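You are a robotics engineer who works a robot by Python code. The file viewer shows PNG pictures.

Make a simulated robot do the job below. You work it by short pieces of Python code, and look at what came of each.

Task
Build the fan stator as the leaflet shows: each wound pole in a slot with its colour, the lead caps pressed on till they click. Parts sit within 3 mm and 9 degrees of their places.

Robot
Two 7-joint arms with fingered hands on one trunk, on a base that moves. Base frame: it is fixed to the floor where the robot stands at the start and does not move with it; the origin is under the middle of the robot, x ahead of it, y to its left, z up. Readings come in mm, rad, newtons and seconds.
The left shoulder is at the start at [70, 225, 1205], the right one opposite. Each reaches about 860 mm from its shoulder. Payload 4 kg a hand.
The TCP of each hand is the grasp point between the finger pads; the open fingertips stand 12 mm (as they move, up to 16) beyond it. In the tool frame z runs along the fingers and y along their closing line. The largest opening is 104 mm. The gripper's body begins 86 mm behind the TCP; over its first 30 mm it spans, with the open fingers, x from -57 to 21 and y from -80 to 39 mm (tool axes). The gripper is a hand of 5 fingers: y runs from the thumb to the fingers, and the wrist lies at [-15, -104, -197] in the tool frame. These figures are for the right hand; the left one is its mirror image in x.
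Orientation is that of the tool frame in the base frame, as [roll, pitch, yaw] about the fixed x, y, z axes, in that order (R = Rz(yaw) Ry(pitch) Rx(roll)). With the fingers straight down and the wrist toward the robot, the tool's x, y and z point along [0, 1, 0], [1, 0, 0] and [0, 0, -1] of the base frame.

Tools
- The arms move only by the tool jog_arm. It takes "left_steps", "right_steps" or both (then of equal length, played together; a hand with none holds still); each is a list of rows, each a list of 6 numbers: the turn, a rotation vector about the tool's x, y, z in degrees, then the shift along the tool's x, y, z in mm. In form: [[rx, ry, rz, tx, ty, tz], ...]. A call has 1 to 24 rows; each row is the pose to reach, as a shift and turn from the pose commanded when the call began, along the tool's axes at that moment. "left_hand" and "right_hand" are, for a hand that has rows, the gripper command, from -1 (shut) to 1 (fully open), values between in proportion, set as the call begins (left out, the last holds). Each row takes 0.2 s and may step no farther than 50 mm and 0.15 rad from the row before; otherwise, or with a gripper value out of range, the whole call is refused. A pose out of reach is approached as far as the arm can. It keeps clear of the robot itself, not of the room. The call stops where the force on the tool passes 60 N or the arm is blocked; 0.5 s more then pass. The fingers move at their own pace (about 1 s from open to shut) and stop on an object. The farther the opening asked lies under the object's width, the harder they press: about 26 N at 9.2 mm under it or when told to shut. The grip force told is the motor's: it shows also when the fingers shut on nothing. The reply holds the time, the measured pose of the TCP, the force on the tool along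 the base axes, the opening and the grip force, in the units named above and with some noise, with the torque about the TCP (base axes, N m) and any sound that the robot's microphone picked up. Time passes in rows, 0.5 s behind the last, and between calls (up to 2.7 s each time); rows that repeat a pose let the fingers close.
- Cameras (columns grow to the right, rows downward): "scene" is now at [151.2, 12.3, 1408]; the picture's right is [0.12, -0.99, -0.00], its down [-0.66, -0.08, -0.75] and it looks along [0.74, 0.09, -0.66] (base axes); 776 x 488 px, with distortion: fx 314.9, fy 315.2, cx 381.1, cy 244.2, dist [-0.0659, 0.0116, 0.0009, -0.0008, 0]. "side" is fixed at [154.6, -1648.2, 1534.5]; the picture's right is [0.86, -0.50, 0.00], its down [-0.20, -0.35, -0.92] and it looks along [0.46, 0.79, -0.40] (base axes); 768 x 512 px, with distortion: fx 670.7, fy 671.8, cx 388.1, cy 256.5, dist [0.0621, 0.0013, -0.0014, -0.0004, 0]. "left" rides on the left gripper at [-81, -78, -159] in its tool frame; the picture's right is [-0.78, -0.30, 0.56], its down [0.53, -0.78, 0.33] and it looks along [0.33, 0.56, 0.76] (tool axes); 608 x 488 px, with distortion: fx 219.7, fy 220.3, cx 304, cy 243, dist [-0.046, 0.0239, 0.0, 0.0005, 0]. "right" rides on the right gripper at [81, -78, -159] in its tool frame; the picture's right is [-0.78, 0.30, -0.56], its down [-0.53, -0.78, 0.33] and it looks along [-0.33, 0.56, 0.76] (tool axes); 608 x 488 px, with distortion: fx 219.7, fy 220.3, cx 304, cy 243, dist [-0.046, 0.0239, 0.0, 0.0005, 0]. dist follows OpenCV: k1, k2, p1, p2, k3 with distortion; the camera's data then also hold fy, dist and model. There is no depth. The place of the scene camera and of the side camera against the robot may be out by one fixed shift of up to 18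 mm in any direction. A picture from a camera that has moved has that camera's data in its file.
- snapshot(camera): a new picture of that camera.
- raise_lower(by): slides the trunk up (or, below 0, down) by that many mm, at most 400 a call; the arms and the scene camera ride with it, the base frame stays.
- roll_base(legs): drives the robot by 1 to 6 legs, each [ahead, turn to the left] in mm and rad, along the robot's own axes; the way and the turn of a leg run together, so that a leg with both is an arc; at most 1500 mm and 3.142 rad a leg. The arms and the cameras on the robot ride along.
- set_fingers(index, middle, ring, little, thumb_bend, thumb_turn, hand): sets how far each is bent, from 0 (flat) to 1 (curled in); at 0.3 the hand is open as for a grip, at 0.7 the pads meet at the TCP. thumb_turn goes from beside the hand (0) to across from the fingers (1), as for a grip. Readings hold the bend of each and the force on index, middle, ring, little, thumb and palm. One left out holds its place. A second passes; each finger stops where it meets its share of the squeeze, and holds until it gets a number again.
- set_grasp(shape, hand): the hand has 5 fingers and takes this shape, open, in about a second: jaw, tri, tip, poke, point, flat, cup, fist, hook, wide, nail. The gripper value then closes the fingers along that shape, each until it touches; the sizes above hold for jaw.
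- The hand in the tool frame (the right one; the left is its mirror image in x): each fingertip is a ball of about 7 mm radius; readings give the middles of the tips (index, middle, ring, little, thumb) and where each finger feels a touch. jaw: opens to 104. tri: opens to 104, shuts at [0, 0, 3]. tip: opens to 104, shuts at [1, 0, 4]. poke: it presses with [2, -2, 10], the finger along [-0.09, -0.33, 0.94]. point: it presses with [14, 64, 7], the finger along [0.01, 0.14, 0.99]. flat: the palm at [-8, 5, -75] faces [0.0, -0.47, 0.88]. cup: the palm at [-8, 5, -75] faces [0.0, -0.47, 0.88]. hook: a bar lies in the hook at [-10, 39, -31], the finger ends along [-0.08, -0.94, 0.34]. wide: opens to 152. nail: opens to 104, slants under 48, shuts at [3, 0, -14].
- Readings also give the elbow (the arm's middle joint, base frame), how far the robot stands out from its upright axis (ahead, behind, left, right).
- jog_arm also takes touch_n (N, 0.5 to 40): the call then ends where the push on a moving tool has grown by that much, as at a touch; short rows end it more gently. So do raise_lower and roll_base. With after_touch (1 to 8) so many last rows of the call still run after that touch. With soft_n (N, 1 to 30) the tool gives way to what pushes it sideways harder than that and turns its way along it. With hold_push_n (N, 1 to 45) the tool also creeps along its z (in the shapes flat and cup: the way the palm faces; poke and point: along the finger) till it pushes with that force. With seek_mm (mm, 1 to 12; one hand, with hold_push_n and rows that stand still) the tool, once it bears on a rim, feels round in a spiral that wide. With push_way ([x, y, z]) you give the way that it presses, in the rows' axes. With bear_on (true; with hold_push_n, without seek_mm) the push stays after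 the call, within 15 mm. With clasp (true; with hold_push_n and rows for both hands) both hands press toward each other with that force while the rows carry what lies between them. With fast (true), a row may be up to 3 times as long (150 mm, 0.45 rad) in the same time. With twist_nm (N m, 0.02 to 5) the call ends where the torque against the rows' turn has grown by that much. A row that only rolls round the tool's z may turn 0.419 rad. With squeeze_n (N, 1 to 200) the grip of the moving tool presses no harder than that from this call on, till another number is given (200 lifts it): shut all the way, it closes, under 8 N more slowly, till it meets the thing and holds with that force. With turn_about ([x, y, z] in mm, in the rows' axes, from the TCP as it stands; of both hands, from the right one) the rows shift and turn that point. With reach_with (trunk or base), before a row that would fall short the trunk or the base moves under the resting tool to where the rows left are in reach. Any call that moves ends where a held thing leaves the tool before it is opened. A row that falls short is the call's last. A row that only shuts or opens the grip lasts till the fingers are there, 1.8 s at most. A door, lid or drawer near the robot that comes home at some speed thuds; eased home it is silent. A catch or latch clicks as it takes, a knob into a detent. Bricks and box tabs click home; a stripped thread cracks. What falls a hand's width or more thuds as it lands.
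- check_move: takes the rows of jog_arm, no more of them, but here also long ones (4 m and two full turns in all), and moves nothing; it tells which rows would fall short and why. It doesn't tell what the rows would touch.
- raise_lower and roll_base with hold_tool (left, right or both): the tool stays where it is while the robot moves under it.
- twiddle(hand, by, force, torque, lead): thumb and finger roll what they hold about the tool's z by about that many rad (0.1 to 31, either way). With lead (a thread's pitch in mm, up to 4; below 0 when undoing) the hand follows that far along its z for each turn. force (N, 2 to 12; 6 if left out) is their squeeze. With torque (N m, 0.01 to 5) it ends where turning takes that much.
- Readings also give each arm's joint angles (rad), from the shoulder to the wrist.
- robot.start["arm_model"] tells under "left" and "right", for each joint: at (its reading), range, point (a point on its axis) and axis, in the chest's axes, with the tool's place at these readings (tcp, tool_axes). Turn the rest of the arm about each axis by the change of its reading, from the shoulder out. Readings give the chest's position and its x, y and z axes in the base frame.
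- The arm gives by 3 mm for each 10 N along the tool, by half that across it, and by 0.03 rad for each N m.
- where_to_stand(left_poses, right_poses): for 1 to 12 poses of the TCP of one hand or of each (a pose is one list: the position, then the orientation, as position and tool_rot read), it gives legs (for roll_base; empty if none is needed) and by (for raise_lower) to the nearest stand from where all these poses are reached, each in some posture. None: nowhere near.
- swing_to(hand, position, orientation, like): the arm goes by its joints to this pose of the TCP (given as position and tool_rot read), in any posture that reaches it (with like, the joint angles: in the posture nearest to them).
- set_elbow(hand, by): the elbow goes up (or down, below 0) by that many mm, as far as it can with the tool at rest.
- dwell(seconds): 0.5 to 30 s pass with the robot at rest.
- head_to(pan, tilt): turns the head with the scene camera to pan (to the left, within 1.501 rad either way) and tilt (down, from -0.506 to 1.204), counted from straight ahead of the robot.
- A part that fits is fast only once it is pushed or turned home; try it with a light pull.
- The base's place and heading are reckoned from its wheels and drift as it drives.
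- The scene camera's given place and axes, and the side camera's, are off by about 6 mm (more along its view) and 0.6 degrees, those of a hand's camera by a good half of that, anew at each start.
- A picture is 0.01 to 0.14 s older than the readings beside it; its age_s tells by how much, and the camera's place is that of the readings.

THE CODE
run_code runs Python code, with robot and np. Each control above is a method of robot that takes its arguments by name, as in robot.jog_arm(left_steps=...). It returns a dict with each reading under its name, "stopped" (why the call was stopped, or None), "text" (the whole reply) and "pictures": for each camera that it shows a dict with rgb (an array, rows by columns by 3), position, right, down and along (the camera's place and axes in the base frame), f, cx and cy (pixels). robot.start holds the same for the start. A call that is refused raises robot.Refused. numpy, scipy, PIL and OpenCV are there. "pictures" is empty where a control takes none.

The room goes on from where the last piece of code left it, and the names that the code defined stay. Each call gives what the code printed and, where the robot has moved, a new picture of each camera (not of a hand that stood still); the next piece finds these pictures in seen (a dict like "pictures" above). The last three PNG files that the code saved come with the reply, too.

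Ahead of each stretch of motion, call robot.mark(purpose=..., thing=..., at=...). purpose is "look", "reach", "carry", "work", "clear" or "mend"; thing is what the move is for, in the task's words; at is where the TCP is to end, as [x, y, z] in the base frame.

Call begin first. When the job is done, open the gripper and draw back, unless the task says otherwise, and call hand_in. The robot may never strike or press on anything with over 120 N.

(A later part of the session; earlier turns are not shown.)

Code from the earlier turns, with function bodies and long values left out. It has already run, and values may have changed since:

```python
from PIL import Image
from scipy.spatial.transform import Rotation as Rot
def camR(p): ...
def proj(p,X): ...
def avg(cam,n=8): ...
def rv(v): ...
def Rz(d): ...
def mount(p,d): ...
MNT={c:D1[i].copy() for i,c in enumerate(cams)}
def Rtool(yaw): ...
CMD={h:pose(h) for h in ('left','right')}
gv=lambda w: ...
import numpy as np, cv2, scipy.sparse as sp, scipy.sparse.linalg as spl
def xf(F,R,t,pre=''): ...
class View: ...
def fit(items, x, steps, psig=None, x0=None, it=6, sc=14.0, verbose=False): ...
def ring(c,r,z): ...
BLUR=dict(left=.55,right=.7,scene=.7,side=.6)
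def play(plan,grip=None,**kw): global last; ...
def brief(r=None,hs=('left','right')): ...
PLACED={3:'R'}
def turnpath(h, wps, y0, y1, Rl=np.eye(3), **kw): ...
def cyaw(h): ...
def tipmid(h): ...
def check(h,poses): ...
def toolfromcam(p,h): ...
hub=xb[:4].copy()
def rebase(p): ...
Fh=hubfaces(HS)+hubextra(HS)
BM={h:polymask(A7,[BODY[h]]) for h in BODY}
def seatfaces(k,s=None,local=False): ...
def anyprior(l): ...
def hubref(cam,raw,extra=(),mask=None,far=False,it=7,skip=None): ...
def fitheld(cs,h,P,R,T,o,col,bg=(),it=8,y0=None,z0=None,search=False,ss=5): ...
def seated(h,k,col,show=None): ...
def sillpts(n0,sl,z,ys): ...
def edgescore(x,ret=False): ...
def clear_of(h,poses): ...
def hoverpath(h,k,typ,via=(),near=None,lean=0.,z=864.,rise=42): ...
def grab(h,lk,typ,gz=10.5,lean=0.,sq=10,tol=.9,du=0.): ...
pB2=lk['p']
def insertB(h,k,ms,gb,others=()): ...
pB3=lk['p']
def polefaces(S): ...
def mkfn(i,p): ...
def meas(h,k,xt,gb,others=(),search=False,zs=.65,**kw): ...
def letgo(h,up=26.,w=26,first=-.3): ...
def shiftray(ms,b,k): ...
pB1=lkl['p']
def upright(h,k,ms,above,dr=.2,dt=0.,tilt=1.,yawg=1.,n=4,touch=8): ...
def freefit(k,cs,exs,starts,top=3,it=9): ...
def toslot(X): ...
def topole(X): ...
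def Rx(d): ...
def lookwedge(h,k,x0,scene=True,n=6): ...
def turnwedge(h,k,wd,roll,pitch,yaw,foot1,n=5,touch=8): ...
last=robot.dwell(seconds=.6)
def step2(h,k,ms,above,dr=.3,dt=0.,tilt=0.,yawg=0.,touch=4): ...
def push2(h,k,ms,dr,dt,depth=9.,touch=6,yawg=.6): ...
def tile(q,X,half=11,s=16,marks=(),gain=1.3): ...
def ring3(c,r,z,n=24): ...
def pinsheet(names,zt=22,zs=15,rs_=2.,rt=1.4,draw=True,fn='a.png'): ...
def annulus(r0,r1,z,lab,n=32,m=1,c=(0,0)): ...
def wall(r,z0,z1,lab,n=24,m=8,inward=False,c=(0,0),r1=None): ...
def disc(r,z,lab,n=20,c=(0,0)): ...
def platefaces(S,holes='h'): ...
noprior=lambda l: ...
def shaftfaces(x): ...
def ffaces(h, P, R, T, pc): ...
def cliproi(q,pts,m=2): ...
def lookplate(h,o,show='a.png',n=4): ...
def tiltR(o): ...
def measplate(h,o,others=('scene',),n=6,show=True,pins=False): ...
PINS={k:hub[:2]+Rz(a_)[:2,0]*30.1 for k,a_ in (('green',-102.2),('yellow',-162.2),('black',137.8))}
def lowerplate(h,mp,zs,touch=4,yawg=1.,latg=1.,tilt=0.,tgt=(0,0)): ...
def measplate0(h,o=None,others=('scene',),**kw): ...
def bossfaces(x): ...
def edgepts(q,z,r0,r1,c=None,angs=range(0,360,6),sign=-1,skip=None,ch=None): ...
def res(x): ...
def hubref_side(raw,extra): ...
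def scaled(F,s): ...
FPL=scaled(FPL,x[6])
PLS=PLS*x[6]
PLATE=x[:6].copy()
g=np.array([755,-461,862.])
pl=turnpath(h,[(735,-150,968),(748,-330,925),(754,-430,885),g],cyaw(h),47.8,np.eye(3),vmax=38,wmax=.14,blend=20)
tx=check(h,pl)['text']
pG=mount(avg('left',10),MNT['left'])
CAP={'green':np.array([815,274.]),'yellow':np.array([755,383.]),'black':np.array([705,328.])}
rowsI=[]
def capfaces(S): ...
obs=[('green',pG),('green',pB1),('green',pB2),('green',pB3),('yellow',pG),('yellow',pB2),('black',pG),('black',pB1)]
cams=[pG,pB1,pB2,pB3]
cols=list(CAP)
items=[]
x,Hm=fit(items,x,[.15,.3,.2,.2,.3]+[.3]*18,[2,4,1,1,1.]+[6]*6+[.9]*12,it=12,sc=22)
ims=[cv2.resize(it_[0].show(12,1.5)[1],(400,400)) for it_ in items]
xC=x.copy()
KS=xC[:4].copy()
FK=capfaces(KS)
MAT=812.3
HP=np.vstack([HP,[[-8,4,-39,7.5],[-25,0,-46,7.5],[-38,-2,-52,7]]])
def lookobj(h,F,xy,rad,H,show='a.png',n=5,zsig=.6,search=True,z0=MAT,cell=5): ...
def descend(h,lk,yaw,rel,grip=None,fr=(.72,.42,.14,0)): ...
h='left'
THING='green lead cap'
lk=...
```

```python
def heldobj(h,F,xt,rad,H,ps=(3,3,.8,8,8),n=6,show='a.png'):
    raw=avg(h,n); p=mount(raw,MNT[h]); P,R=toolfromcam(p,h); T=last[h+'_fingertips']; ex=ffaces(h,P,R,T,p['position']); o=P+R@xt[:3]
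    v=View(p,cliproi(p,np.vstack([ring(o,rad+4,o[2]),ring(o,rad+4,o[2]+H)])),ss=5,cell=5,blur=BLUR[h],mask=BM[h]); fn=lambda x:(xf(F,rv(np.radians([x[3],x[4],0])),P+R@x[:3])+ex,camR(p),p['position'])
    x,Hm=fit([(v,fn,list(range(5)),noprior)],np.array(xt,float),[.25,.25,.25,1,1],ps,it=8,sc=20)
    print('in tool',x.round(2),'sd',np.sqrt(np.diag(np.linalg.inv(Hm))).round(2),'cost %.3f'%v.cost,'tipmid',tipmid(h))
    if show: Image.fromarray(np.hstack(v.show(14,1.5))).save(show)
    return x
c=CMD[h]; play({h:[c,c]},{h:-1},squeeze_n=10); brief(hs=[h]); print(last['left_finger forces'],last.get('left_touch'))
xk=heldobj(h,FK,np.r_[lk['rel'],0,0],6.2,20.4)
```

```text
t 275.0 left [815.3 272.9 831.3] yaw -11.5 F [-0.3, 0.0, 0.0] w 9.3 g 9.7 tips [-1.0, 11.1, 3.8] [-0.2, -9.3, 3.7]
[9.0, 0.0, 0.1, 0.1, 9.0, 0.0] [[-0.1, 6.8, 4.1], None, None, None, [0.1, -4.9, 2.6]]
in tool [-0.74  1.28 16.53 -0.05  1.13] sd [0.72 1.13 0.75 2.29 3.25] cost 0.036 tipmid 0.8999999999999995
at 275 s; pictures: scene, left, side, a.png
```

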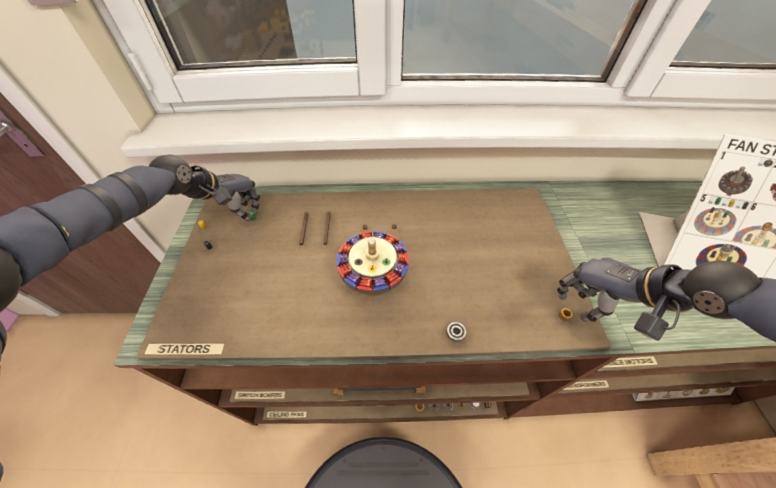

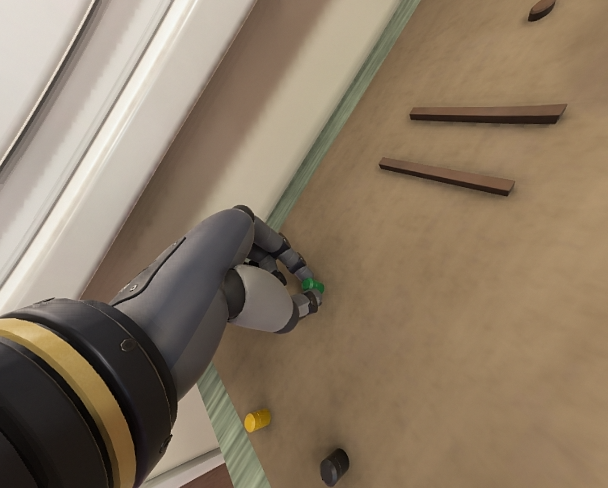

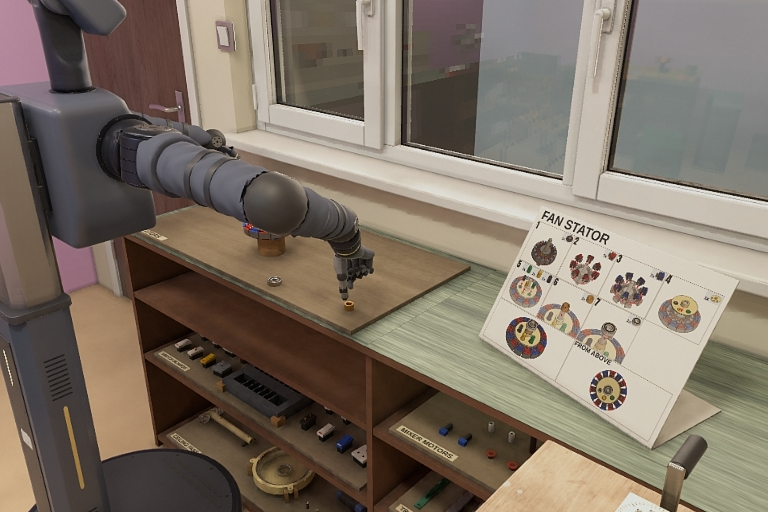

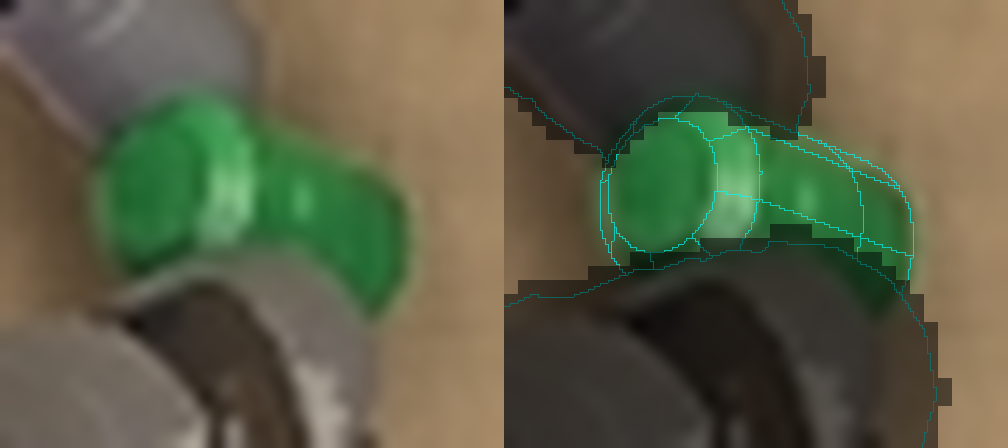

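```python
DONE={}
def plateblk(): 
    F=xf(disc(47,2.,'X',24)+wall(47,-2,2,'X')+wall(15,0,14,'X')+disc(15,14,'X'),np.eye(3),PLATE[:3])
    for k,c in PINS.items():
        r_,z_=(7.5,31) if k in DONE else (2.8,22.8); F+=xf(wall(r_,0,z_,'X',8)+disc(r_,z_,'X',8),np.eye(3),np.r_[c,hub[2]])
    return F+xf(wall(8.2,0,55.5,'X')+disc(8.2,55.5,'X'),np.eye(3),hub[:3])
def stackbg(skip=None):
    bg=xf(Fh,Rz(hub[3]),hub[:3])+sum([seatfaces(q) for q in PLACED],[])+xf(FPL,tiltR(PLATE),PLATE[:3])+xf(wall(7.3,5,54.8,'Sw',24,8)+disc(7.3,54.8,'St'),np.eye(3),hub[:3])
    for k,c in PINS.items():
        if k in DONE: bg+=[(f[0],f[1],f[2]+k) for f in xf(FK,np.eye(3),np.r_[c,hub[2]+DONE[k]])]
        else: bg+=xf(wall(2.,0,15,'Ns'+k,8,1)+disc(2.,15,'Ns'+k,8)+wall(1.3,15,21.7,'Nt'+k,8,1)+disc(1.3,21.7,'Nu'+k,8),np.eye(3),np.r_[c,hub[2]])
    return bg
def measheld(h,F,xt,rad,H,tgt,others=(),ps=(1.5,.6,.8,2,2),x0=None,n=8,show=True,extra=()):
    raw=avg(h,n); p=mount(raw,MNT[h]); P,R=toolfromcam(p,h); T=last[h+'_fingertips']; o=P+R@xt[:3]
    blk=plateblk()+xf(wall(rad+2.5,-2,H+2,'X')+disc(rad+2.5,H+2,'X'),np.eye(3),o)
    C,oh,Hm,vh=hubref(h,raw,blk+ffaces(h,P,R,T,p['position'])); P,R=toolfromcam(C,h); cs=[(h,C)]; o=P+R@xt[:3]
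    for c in others:
        rw=avg(c,n+6); fb=blk+ffaces(h,P,R,T,rw['position']); cs.append((c,hubref(c,rw,fb,far=True)[0] if c=='scene' else hubref_side(rw,fb)[0]))
    bg=stackbg()+list(extra); items=[]
    for nm,q in cs:
        v=View(q,cliproi(q,np.vstack([ring(o,rad+4,o[2]-2),ring(o,rad+4,o[2]+H)])),ss=5,cell=5,blur=BLUR[nm],mask=BM.get(nm)); ex=ffaces(h,P,R,T,q['position'])+bg
        items.append((v,lambda x,q=q,ex=ex:(xf(F,rv(np.radians([x[3],x[4],0])),P+R@x[:3])+ex,camR(q),q['position']),list(range(5)),anyprior))
    x,Hm=fit(items,np.array(xt,float),[.25,.25,.25,1,1],ps,x0=np.array(xt if x0 is None else x0,float),it=7,sc=20); b=P+R@x[:3]-np.r_[tgt,hub[2]]
    print('hub err',(oh-np.r_[hub,0,0]).round(2),'tool-cmd',(P-CMD[h][0]).round(1),'in tool',x[:3].round(2),'tipmid %.1f'%tipmid(h),'cost',[round(i[0].cost,2) for i in items],'sd',np.sqrt(np.diag(np.linalg.inv(Hm))).round(2))
    print('bottom centre from target',b.round(2),'tilt',x[3:].round(1))
    if show:
        for it_,fn_ in zip(items,('a.png','b.png','c.png')): Image.fromarray(np.hstack(it_[0].show(14 if fn_=='a.png' else 22,1.3))).save(fn_)
    return dict(x=x,b=b,P=P,R=R,C=C,cs=cs)
def carryto(h,rel,tgt,zb,yaw,via,off,lift=(0,0,40),vmax=36):
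    Rd=Rtool(yaw); Pd=np.r_[tgt,hub[2]+zb]-Rd@rel-np.array(off); p0=CMD[h][0]
    pl=turnpath(h,[p0+lift]+[np.array(v,float) for v in via]+[Pd+[0,0,9],Pd],cyaw(h),yaw,np.eye(3),vmax=vmax,wmax=.135,blend=14); tx=check(h,pl)['text']; print(len(pl),'rows')
    if not tx.startswith('every'): print(tx); return False
    robot.mark(purpose='carry',thing=THING,at=[float(v) for v in Pd-[0,0,zb-10]]); play({h:pl}); brief(hs=[h]); print(last[h+'_finger forces'],last.get(h+'_touch')); return True
xk0=np.r_[xk[:3],0,0]
if carryto(h,xk[:3],PINS['green'],21.7+7,-12.2,[(798,130,925),(782,-30,952),(765,-108,952)],off=(0,.5,-.5)):
    mk=measheld(h,FK,xk0,6.2,20.4,PINS['green'],others=('scene','side'))
```

```text
clearance sill, shaft (32.2, 24.4)
15 rows
t 278.5 left [ 725.3 -100.5  938.4] yaw -11.5 F [-0.1, 0.0, 0.6] w 9.9 g 10.0 tips [-1.0, 11.1, 3.8] [-0.2, -9.7, 1.5]
[9.0, 0.0, 0.0, 0.1, 8.9, 0.1] [[0.0, 6.9, 2.3], None, None, None, [0.2, -5.4, 3.1]]
side hub err [-5.37  2.17  2.65 -0.17 -0.09  0.14] 0.34963436575217827
hub err [ 0.34  0.18 -1.22  0.01  0.01 -0.27] tool-cmd [ 2.4 -0.1 -2.5] in tool [-0.8   1.14 16.53] tipmid 0.7 cost [0.15, 0.1, 0.0] sd [0.29 0.36 0.63 1.2  1.48]
bottom centre from target [ 2.39 -0.58 26.75] tilt [-1.   0.5]
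at 278 s; pictures: scene, left, side, a.png, b.png, c.png
```

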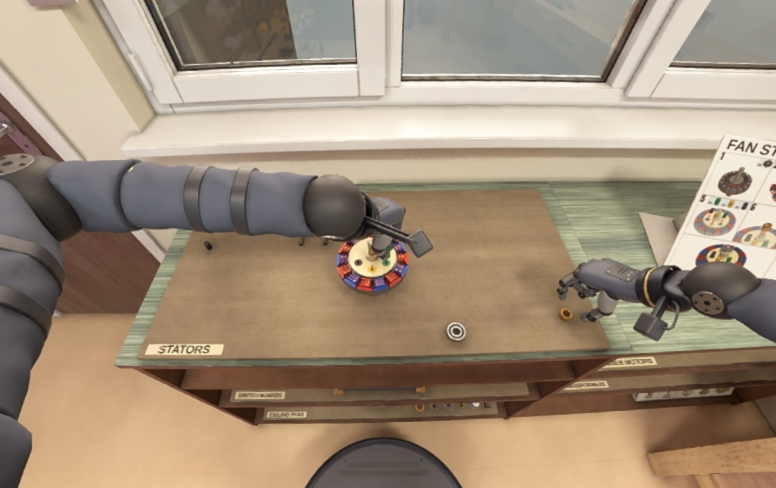

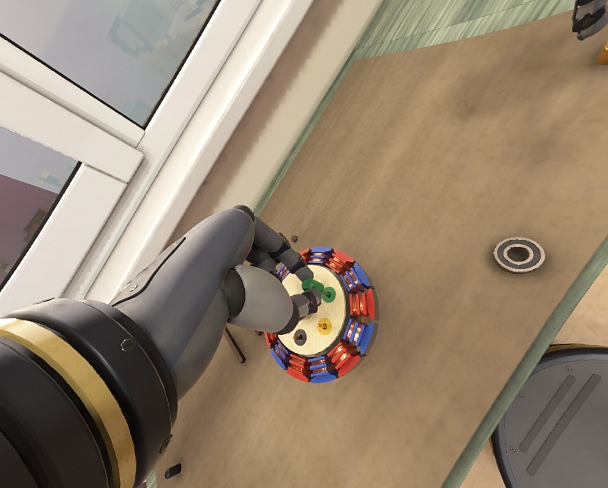

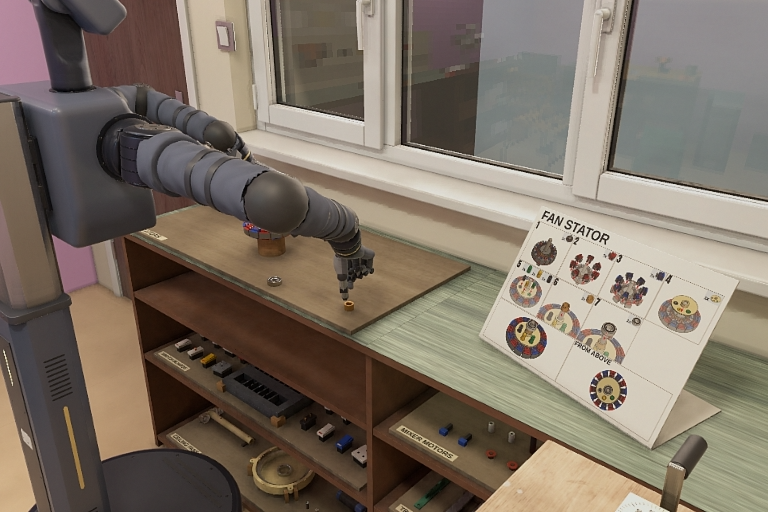

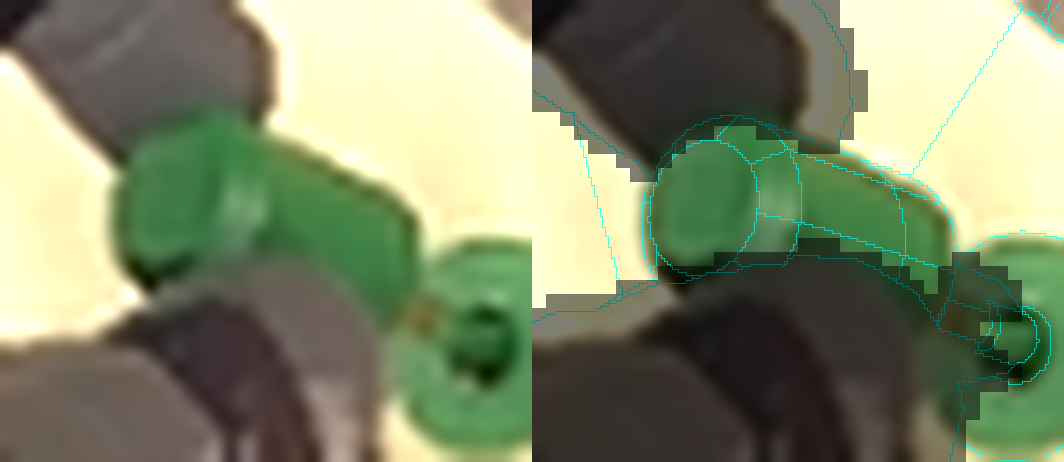

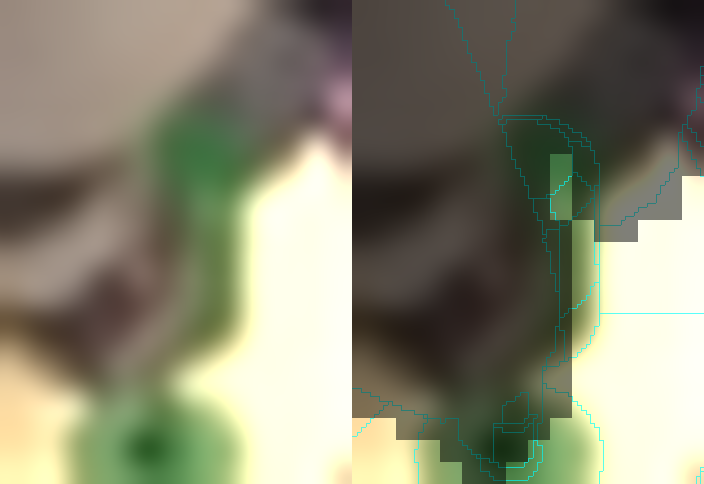

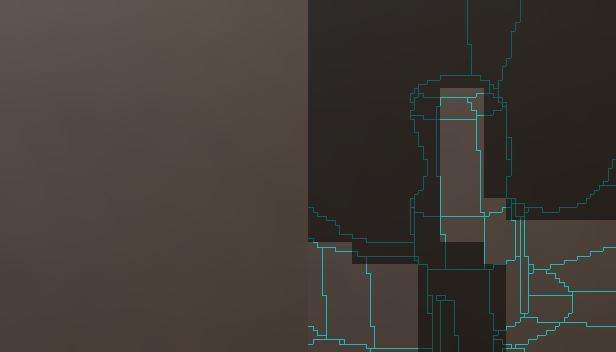

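```python
def nudge(h,m,z,tgt=(0,0),touch=4,g=1.):
    c=CMD[h]; d=np.r_[(np.array(tgt)-m['b'][:2])*g,z-m['b'][2]]; rows=[(c[0]+d*[1,1,.4],c[1]),(c[0]+d,c[1])] if abs(d[2])>1.5 else [(c[0]+d,c[1])]
    play({h:rows},touch_n=touch); brief(hs=[h])
BEAR1=mk['C']
nudge(h,mk,23.9)
mk=measheld(h,FK,mk['x'],6.2,20.4,PINS['green'],others=('scene',),x0=xk0)
```

```text
t 279.2 left [720.1 -99.7 936.4] yaw -11.5 F [-0.2, -0.2, -1.0] w 9.9 g 10.1 tips [-1.0, 11.1, 3.8] [-0.2, -9.7, 1.5]
hub err [ 1.75  0.6  -0.16  0.03  0.05 -0.28] tool-cmd [ 1.  -0.4 -2. ] in tool [-0.63  1.22 16.4 ] tipmid 0.7 cost [0.13, 0.15] sd [0.39 0.39 0.65 1.41 1.6 ]
bottom centre from target [-1.34 -0.11 24.46] tilt [-0.1  0.4]
at 279 s; pictures: scene, left, side, a.png, b.png
```

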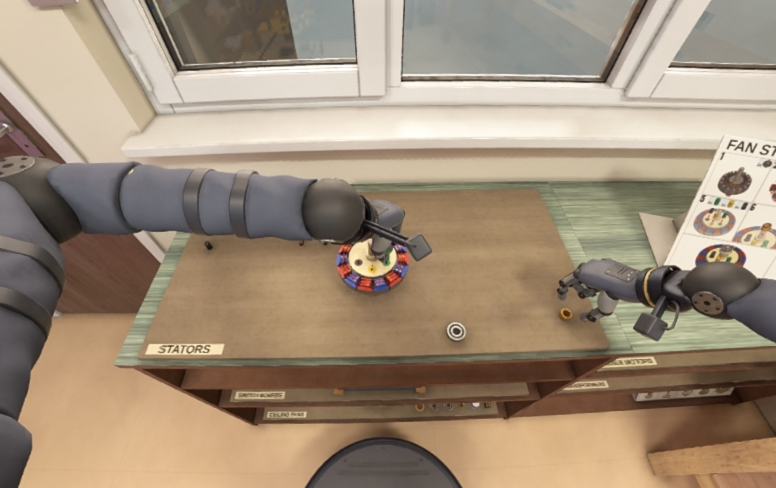

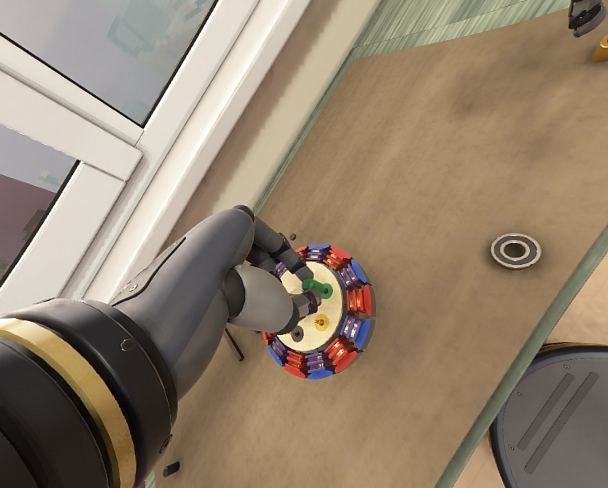

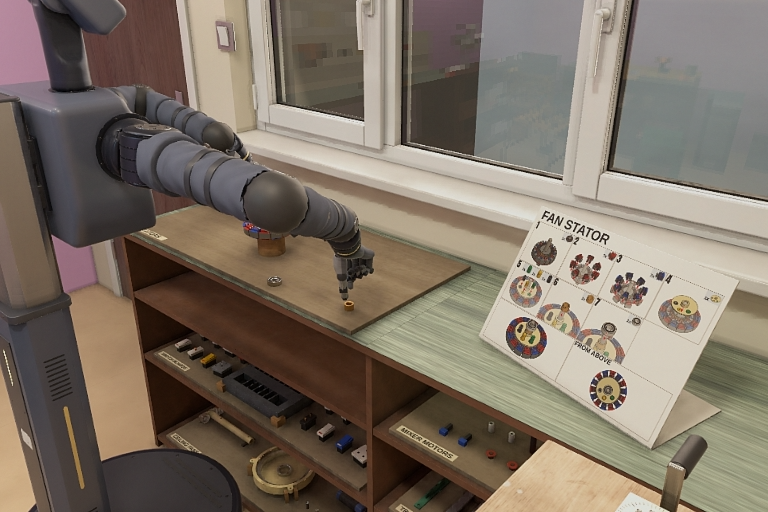

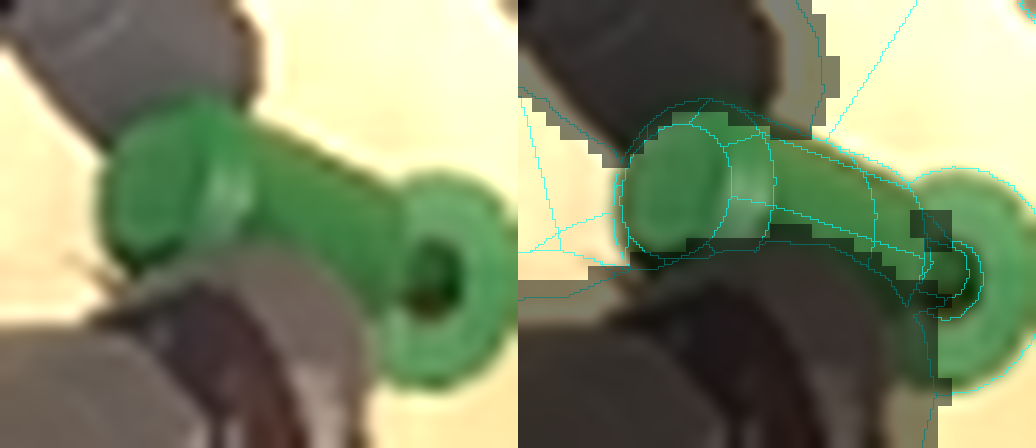

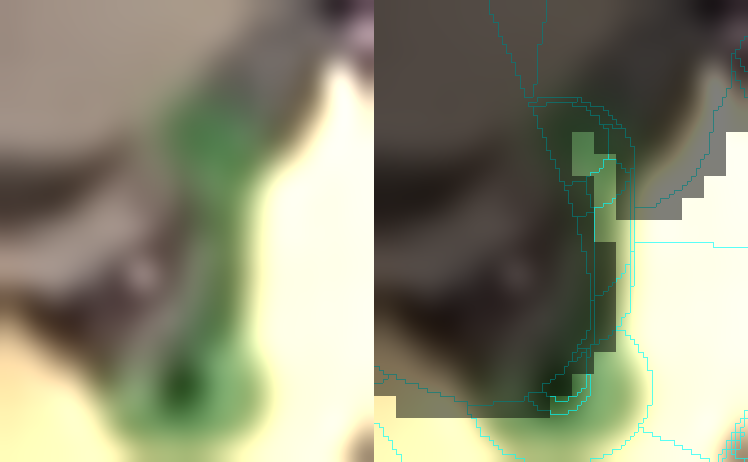

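```python
def lowerobj(h,m,zs,tgt=(0,0),touch=4,g=1.,**kw):
    c=CMD[h]; d=(np.array(tgt)-m['b'][:2])*g
    play({h:[(c[0]+np.r_[d,z-m['b'][2]],c[1]) for z in zs]},touch_n=touch,**kw); brief(hs=[h]); print(last[h+'_finger forces'],last.get(h+'_touch'),'commanded height %.1f'%(CMD[h][0][2]-c[0][2]+m['b'][2]))
robot.mark(purpose='work',thing=THING,at=[float(v) for v in CMD[h][0]-[0,0,15.5]])
lowerobj(h,mk,np.arange(24,7,-1.3),g=.75,touch=4.5)
mk=measheld(h,FK,mk['x'],6.2,20.4,PINS['green'],others=('scene',),x0=xk0,ps=(1.5,.8,1.2,5,6))
```

```text
t 282.7 left [ 722.4 -100.   922. ] yaw -11.5 F [0.2, 1.1, 2.2] w 9.1 g 9.3 tips [-1.0, 11.1, 3.8] [-0.1, -10.4, 2.5]
STOPPED: stopped in row 14 (left hand): the force on the tool changed by as much as was asked; the commanded pose now lies on the row's line, as far along as t
[9.2, 0.0, 0.0, 0.1, 9.1, 0.0] [[-1.1, 7.2, 3.3], None, None, None, [-0.2, -5.2, 3.2]] commanded height 10.1
hub err [ 0.61 -0.06 -1.13 -0.02  0.06 -0.21] tool-cmd [ 0.8 -0.6 -1.3] in tool [-0.77  1.41 16.36] tipmid 0.3 cost [0.16, 0.18] sd [0.51 0.51 0.87 2.02 2.24]
bottom centre from target [-0.35 -0.42 10.8 ] tilt [-0.5  0.4]
at 283 s; pictures: scene, left, side, a.png, b.png
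```

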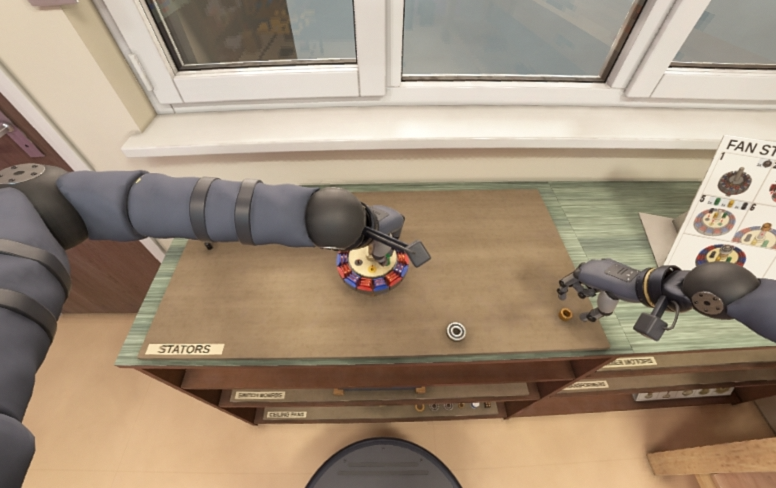

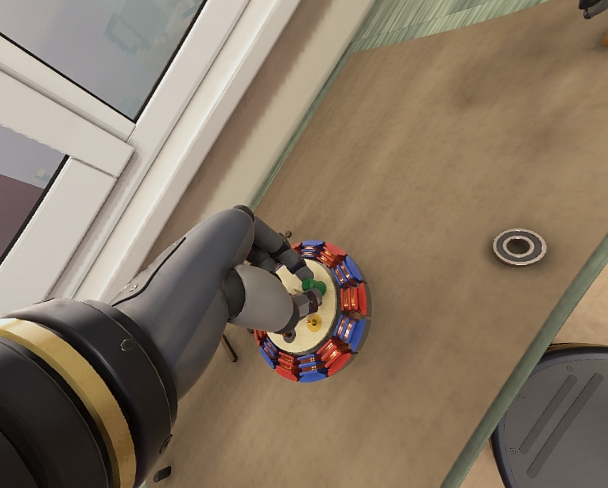

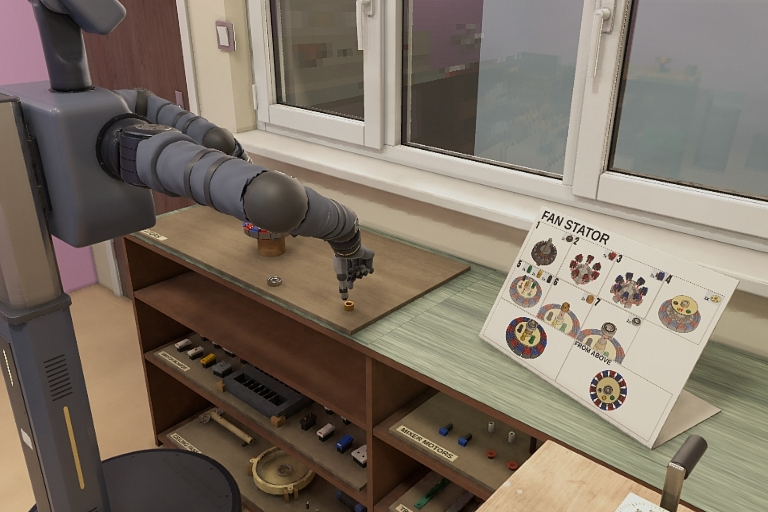

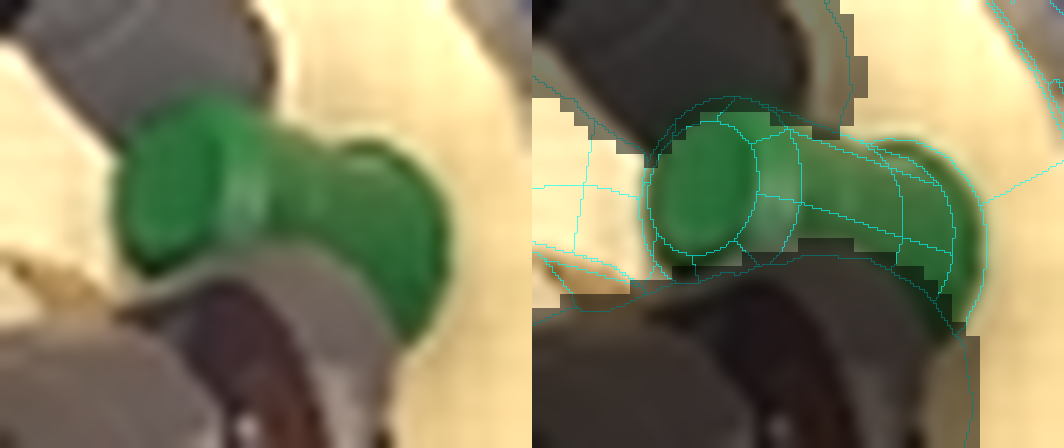

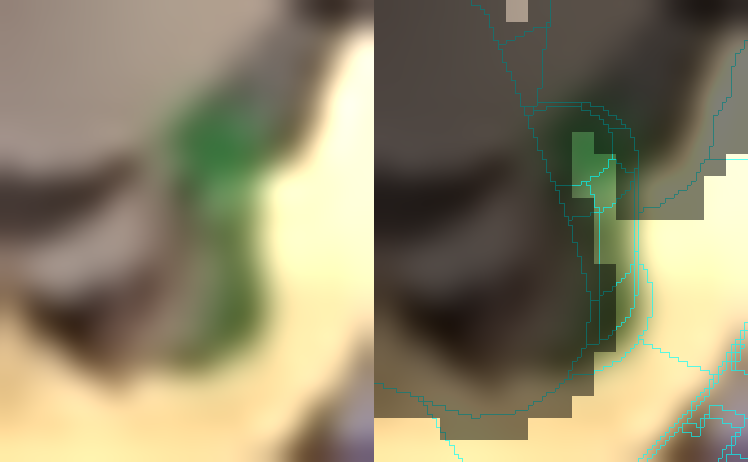

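```python
c=CMD[h]; play({h:[(c[0]-[0,0,z],c[1]) for z in np.arange(1,8.1,1.)]},touch_n=11,squeeze_n=13); brief(hs=[h]); print(last['text'])
mk=measheld(h,FK,mk['x'],6.2,20.4,PINS['green'],others=('scene',),x0=mk['x'],ps=(1.5,.8,2.5,5,6))
```

```text
t 284.6 left [ 722.4 -101.5  920.2] yaw -11.6 F [-0.2, 1.3, 11.3] w 9.4 g 12.7 tips [-1.2, 9.9, 3.8] [-0.1, -10.4, 2.5]
  > heard: snap
time: 284.6
left_position: [722.4, -101.5, 920.2]
left_tool_rot: [3.123, -0.009, 1.369]
left_contact_force: [-0.2, 1.3, 11.3]
left_ft_torque: [0.01, -0.02, 0.02]
left_width: 9.4
left_grip_force: 12.7
left_shape: tip
left_bend: [0.68, 1.0, 1.0, 1.0, 0.67, 1.0]
left_finger forces: [13.1, 0.1, 0.1, 0.0, 14.5, 0.0]
left_fingertips: [[-1.2, 9.9, 3.8], [8.0, -2.5, -57.9], [24.8, -4.2, -65.2], [36.8, -4.9, -71.4], [-0.1, -10.4, 2.5]]
left_touch: [[-0.5, 5.8, 3.0], -, -, -, [-0.4, -4.9, 3.8]]
left_joint angles: [1.447, 0.476, -1.726, 2.012, 0.749, -1.155, 1.237]
left_elbow: [509.2, 218.6, 1160.5]
right_position: [756.3, -458.9, 860.7]
right_tool_rot: [3.138, -0.003, 2.404]
right_contact_force: [-0.4, -0.2, 0.0]
right_ft_torque: [0.01, 0.01, 0.0]
right_width: 33.1
right_grip_force: 0.0
right_shape: tip
right_bend: [0.56, 0.93, 0.95, 0.96, 0.57, 1.0]
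right_finger forces: [0.0, 0.0, 0.0, 0.0, 0.0, 0.0]
right_fingertips: [[0.2, 25.5, 3.6], [-9.3, -3.7, -46.5], [-24.7, -6.7, -55.4], [-36.5, -8.0, -62.1], [-0.7, -26.0, 3.4]]
right_joint angles: [1.44, 1.604, -1.95, 2.084, 1.306, -0.482, 0.007]
right_elbow: [498.7, -741.0, 1195.7]
left joints allow a turn about the tool's z of: [3.665, -2.094]
trunk travel left (down, up): [-698.0, 242.0]
robot x, y, heading: [262.5, -235.0, 0.295]
stands out: [530.0, 270.0, 423.0, 620.0]
chest position: [260.8, -233.5, 1202.3]
chest axes: [[0.9558, 0.2941, 0.0011], [-0.2941, 0.9558, -0.0003], [-0.0011, -0.0001, 1.0]]
head pan, tilt: [0.0, 0.92]
heard: snap
hub err [ 0.39  0.51 -0.98 -0.01  0.1  -0.24] tool-cmd [ 1.3 -0.7  3.6] in tool [-0.07  1.41 15.01] tipmid -0.2 cost [0.16, 0.14] sd [0.61 0.57 1.23 2.36 2.48]
bottom centre from target [0.38 0.16 9.14] tilt [-0.5 -0.3]
at 285 s; pictures: scene, left, side, a.png, b.png
```

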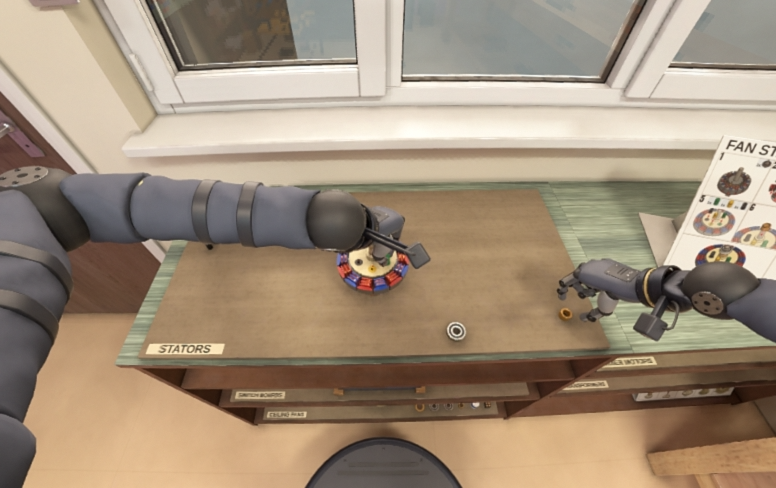

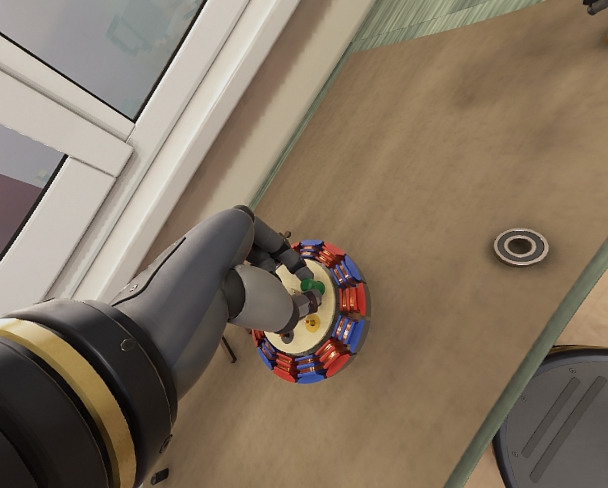

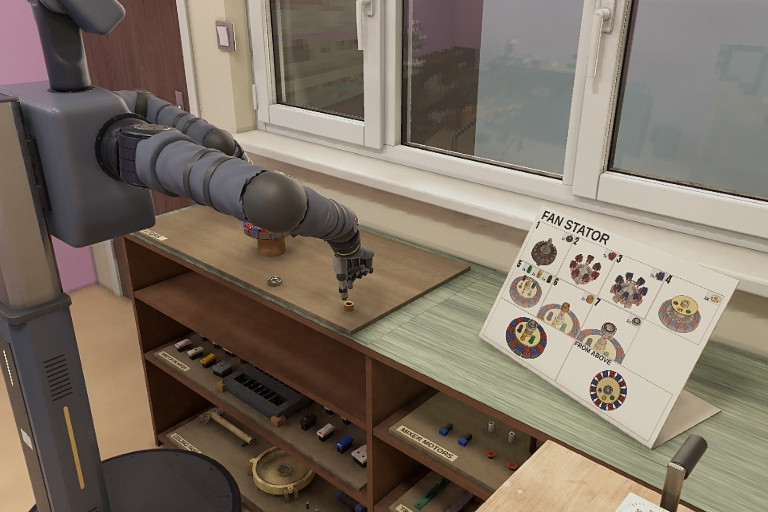

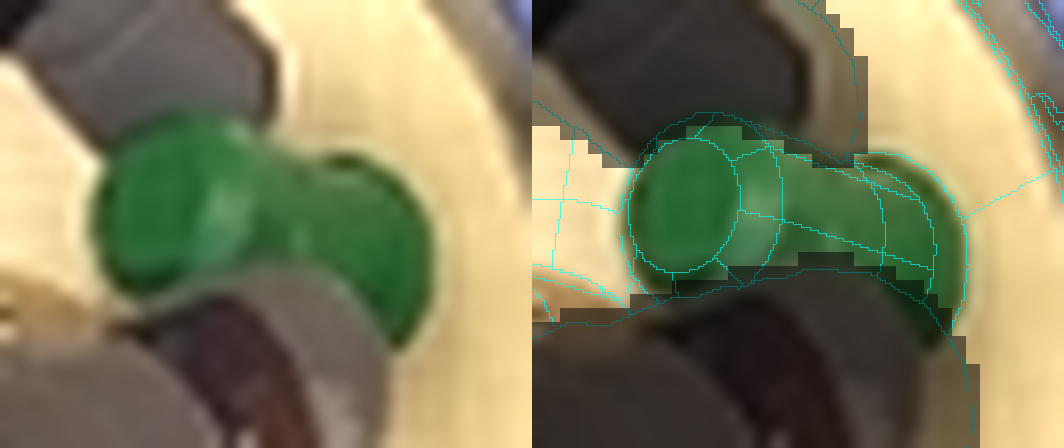

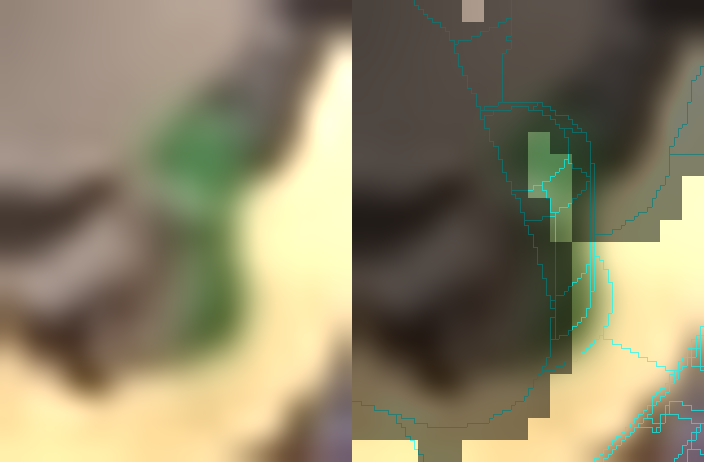

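```python
def lightpull(h,extra=1.1,k=.45):
    c=CMD[h]; fz=last[h+'_contact_force'][2]; z0=max(fz,0)*k
    play({h:[(c[0]+[0,0,z],c[1]) for z in (z0*.6,z0+extra,z0+extra,z0+extra)]}); brief(hs=[h]); return last[h+'_contact_force'][2]
fz=lightpull(h)
```

```text
t 285.4 left [722.3 -99.6 920.8] yaw -11.5 F [-1.1, 1.5, 2.2] w 9.3 g 12.9 tips [-1.2, 9.9, 3.8] [0.0, -11.1, 2.7]
at 285 s; pictures: scene, side
```

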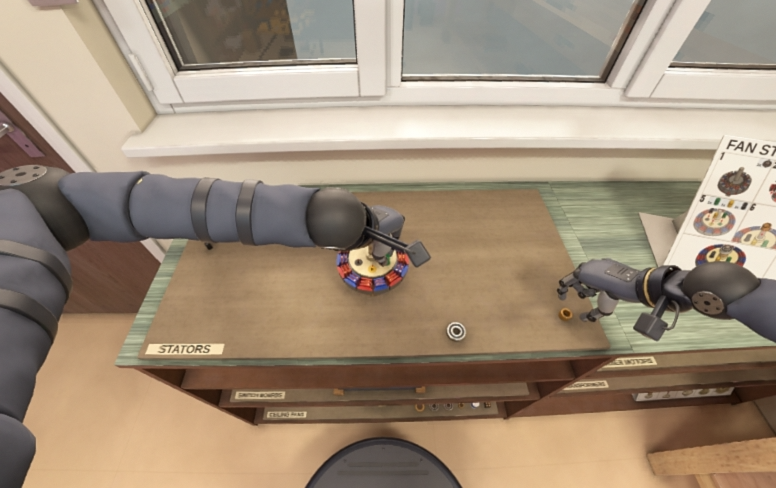

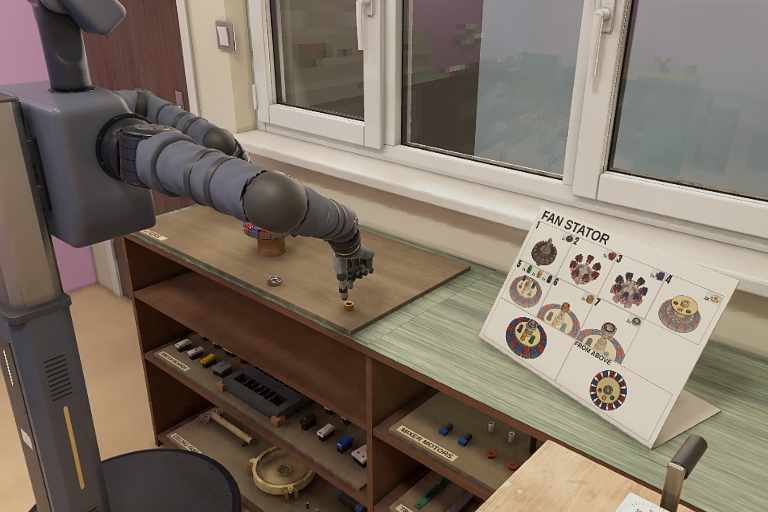

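```python
c=CMD[h]; play({h:[(c[0]+[0,0,z],c[1]) for z in (2.,2.,2.,2.)]}); brief(hs=[h])
mk=measheld(h,FK,mk['x'],6.2,20.4,PINS['green'],others=(),x0=mk['x'],ps=(1.5,.8,1.5,5,6))
```

```text
t 286.3 left [722.4 -99.8 922.3] yaw -11.5 F [-1.0, 1.4, 0.2] w 9.1 g 13.1 tips [-1.4, 11.0, 4.3] [-1.2, -10.7, 2.5]
hub err [ 0.2   0.1  -0.95 -0.06  0.01 -0.21] tool-cmd [ 1.3  0.  -2.5] in tool [-1.02  1.31 15.68] tipmid 0.2 cost [0.15] sd [0.69 0.57 1.03 2.26 2.48]
bottom centre from target [ 0.06 -0.03 10.48] tilt [ 0.5 -2.3]
at 286 s; pictures: scene, side, a.png
```

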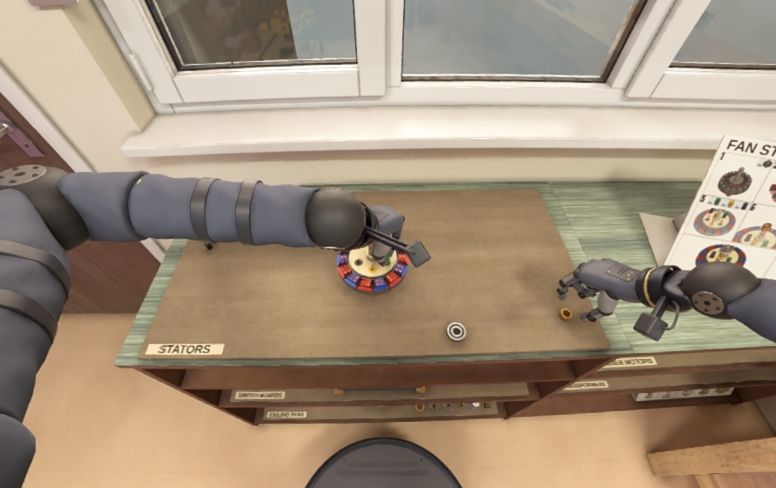

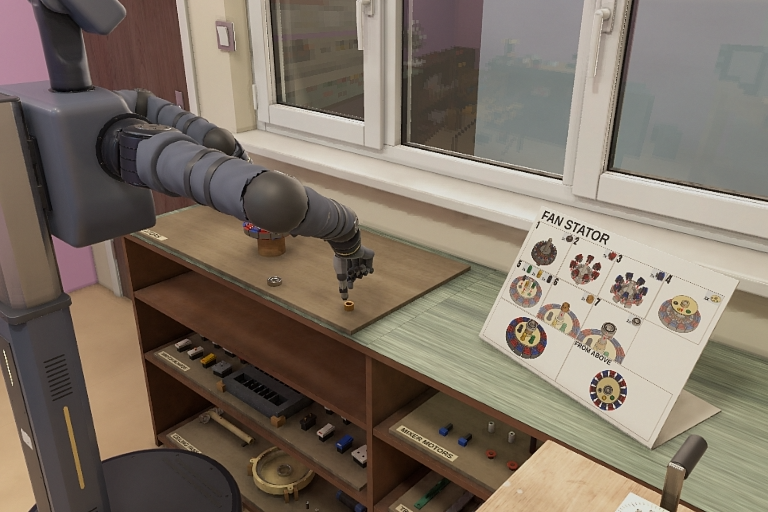

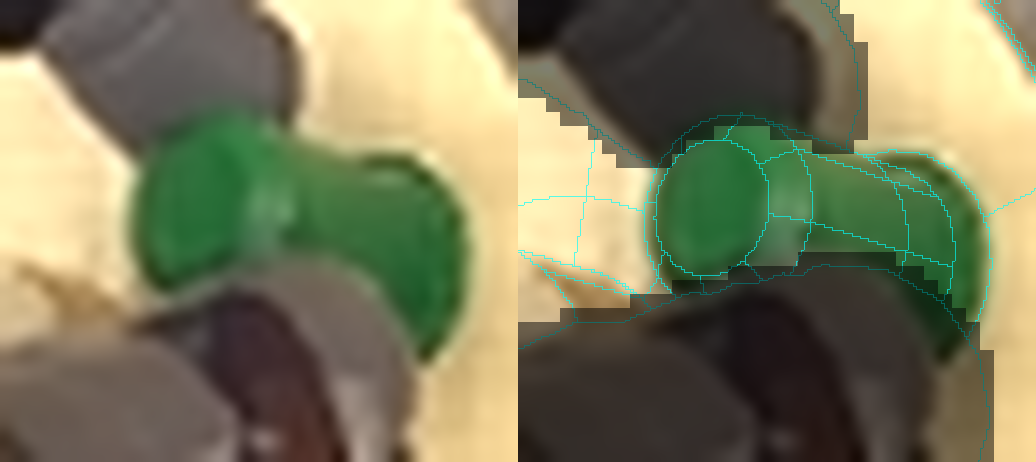

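```python
c=CMD[h]; play({h:[(c[0]+[0,0,z],c[1]) for z in (2.,2.,2.,2.)]}); brief(hs=[h]); print(last['left_finger forces'],last.get('left_touch'))
mk=measheld(h,FK,mk['x'],6.2,20.4,PINS['green'],others=(),x0=mk['x'],ps=(1.5,.8,1.5,1,1))
```

```text
t 287.2 left [723.2 -99.4 922.9] yaw -11.5 F [-1.9, 2.3, -3.0] w 9.0 g 13.2 tips [-1.4, 11.0, 4.3] [-1.2, -10.7, 2.5]
[10.1, 0.1, 0.0, 0.0, 12.1, 0.0] [[-1.1, 5.7, 4.5], None, None, None, [-1.1, -6.0, 2.9]]
hub err [ 0.66 -0.85 -1.4   0.02 -0.   -0.21] tool-cmd [ 1.5 -0.2 -4. ] in tool [-0.93  1.27 16.06] tipmid 0.2 cost [0.17] sd [0.57 0.54 0.97 0.94 0.94]
bottom centre from target [ 0.17 -0.08 10.63] tilt [ 0.4 -2.3]
at 287 s; pictures: scene, side, a.png
```

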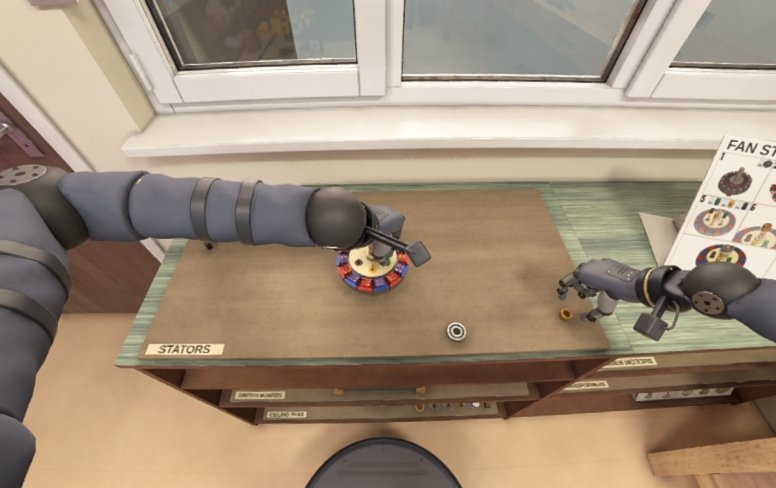

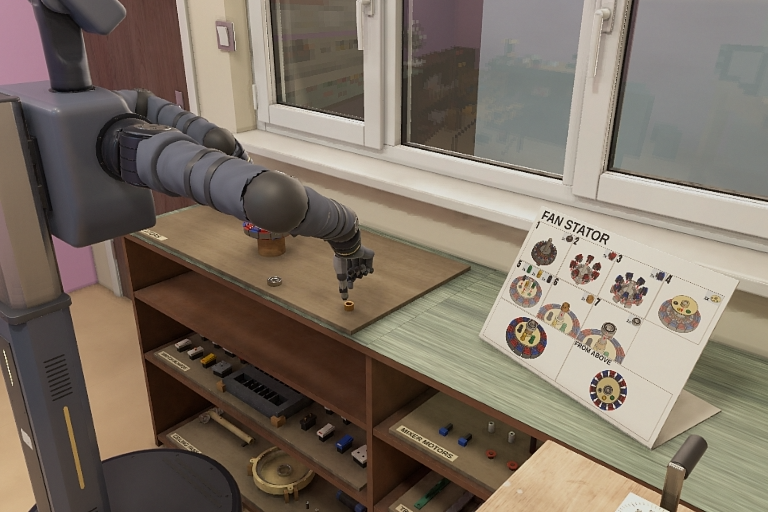

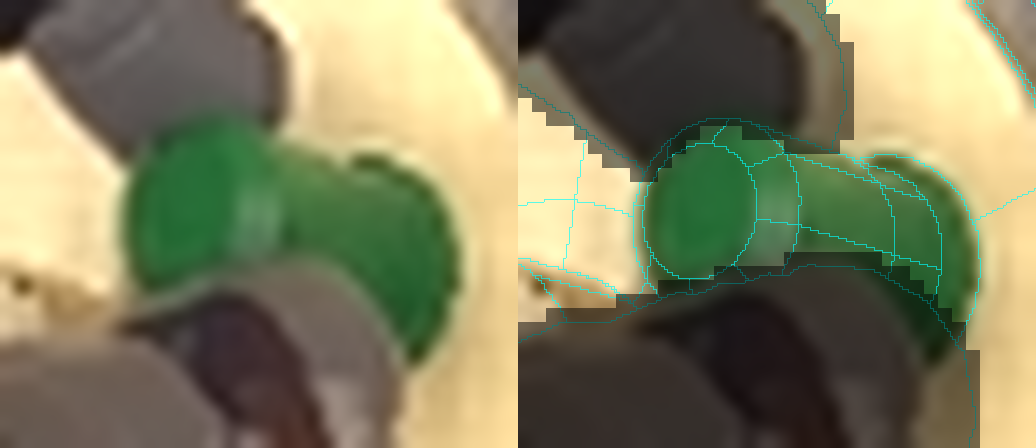

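```python
def leave(h,up=34,w=21,first=-1.8):
    p,R=CMD[h]; robot.mark(purpose='clear',thing=THING,at=[float(v) for v in p+[0,0,up]])
    play({h:[(p+[0,0,z],R) for z in (first,first,4,up*.55,up)]},{h:gv(w)}); brief(hs=[h])
def capseat(h,col,others=('scene',)):
    raw=avg(h,1); p=mount(raw,MNT[h]); P,R=toolfromcam(p,h); xt=np.r_[R.T@(np.r_[PINS[col],hub[2]+9.3]+[.5,0,-1]-P),0,0]
    m=measheld(h,FK,xt,6.2,20.4,PINS[col],others=others,ps=(3,3,3,1.5,1.5)); DONE[col]=m['b'][2]; return m
leave(h); mg=capseat(h,'green')
THING='yellow lead cap'; g=np.r_[CAP['yellow'],864.]
pl=turnpath(h,[(738,-60,968),(752,100,950),(755,330,895),g],cyaw(h),-50,np.eye(3),vmax=38,wmax=.14,blend=20); tx=check(h,pl)['text']; print(len(pl),tx[:200])
```

```text
t 288.7 left [721.6 -99.5 958.1] yaw -11.5 F [0.5, 0.0, -0.8] w 21.0 g 0.0 tips [-0.5, 16.8, 4.1] [-0.7, -17.8, 2.9]
hub err [ 1.8   0.2  -1.56 -0.04  0.04 -0.23] tool-cmd [ 0.  -1.1 -1. ] in tool [-0.09  1.7  53.44] tipmid -0.5 cost [0.15, 0.1] sd [0.54 0.54 0.96 1.14 1.29]
bottom centre from target [-0.39 -0.15 10.21] tilt [0.2 0.2]
  clearance sill, shaft (47.0, 44.8)
15 left hand would fall short: row 15 (row 15: joint 4 at its end (1 is at the shoulder); short by 10.0 mm and 0.017 rad; the last pose is in reach with the trunk moved by -50.0 mm; with reach_with the r
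at 289 s; pictures: scene, left, side, a.png, b.png
```

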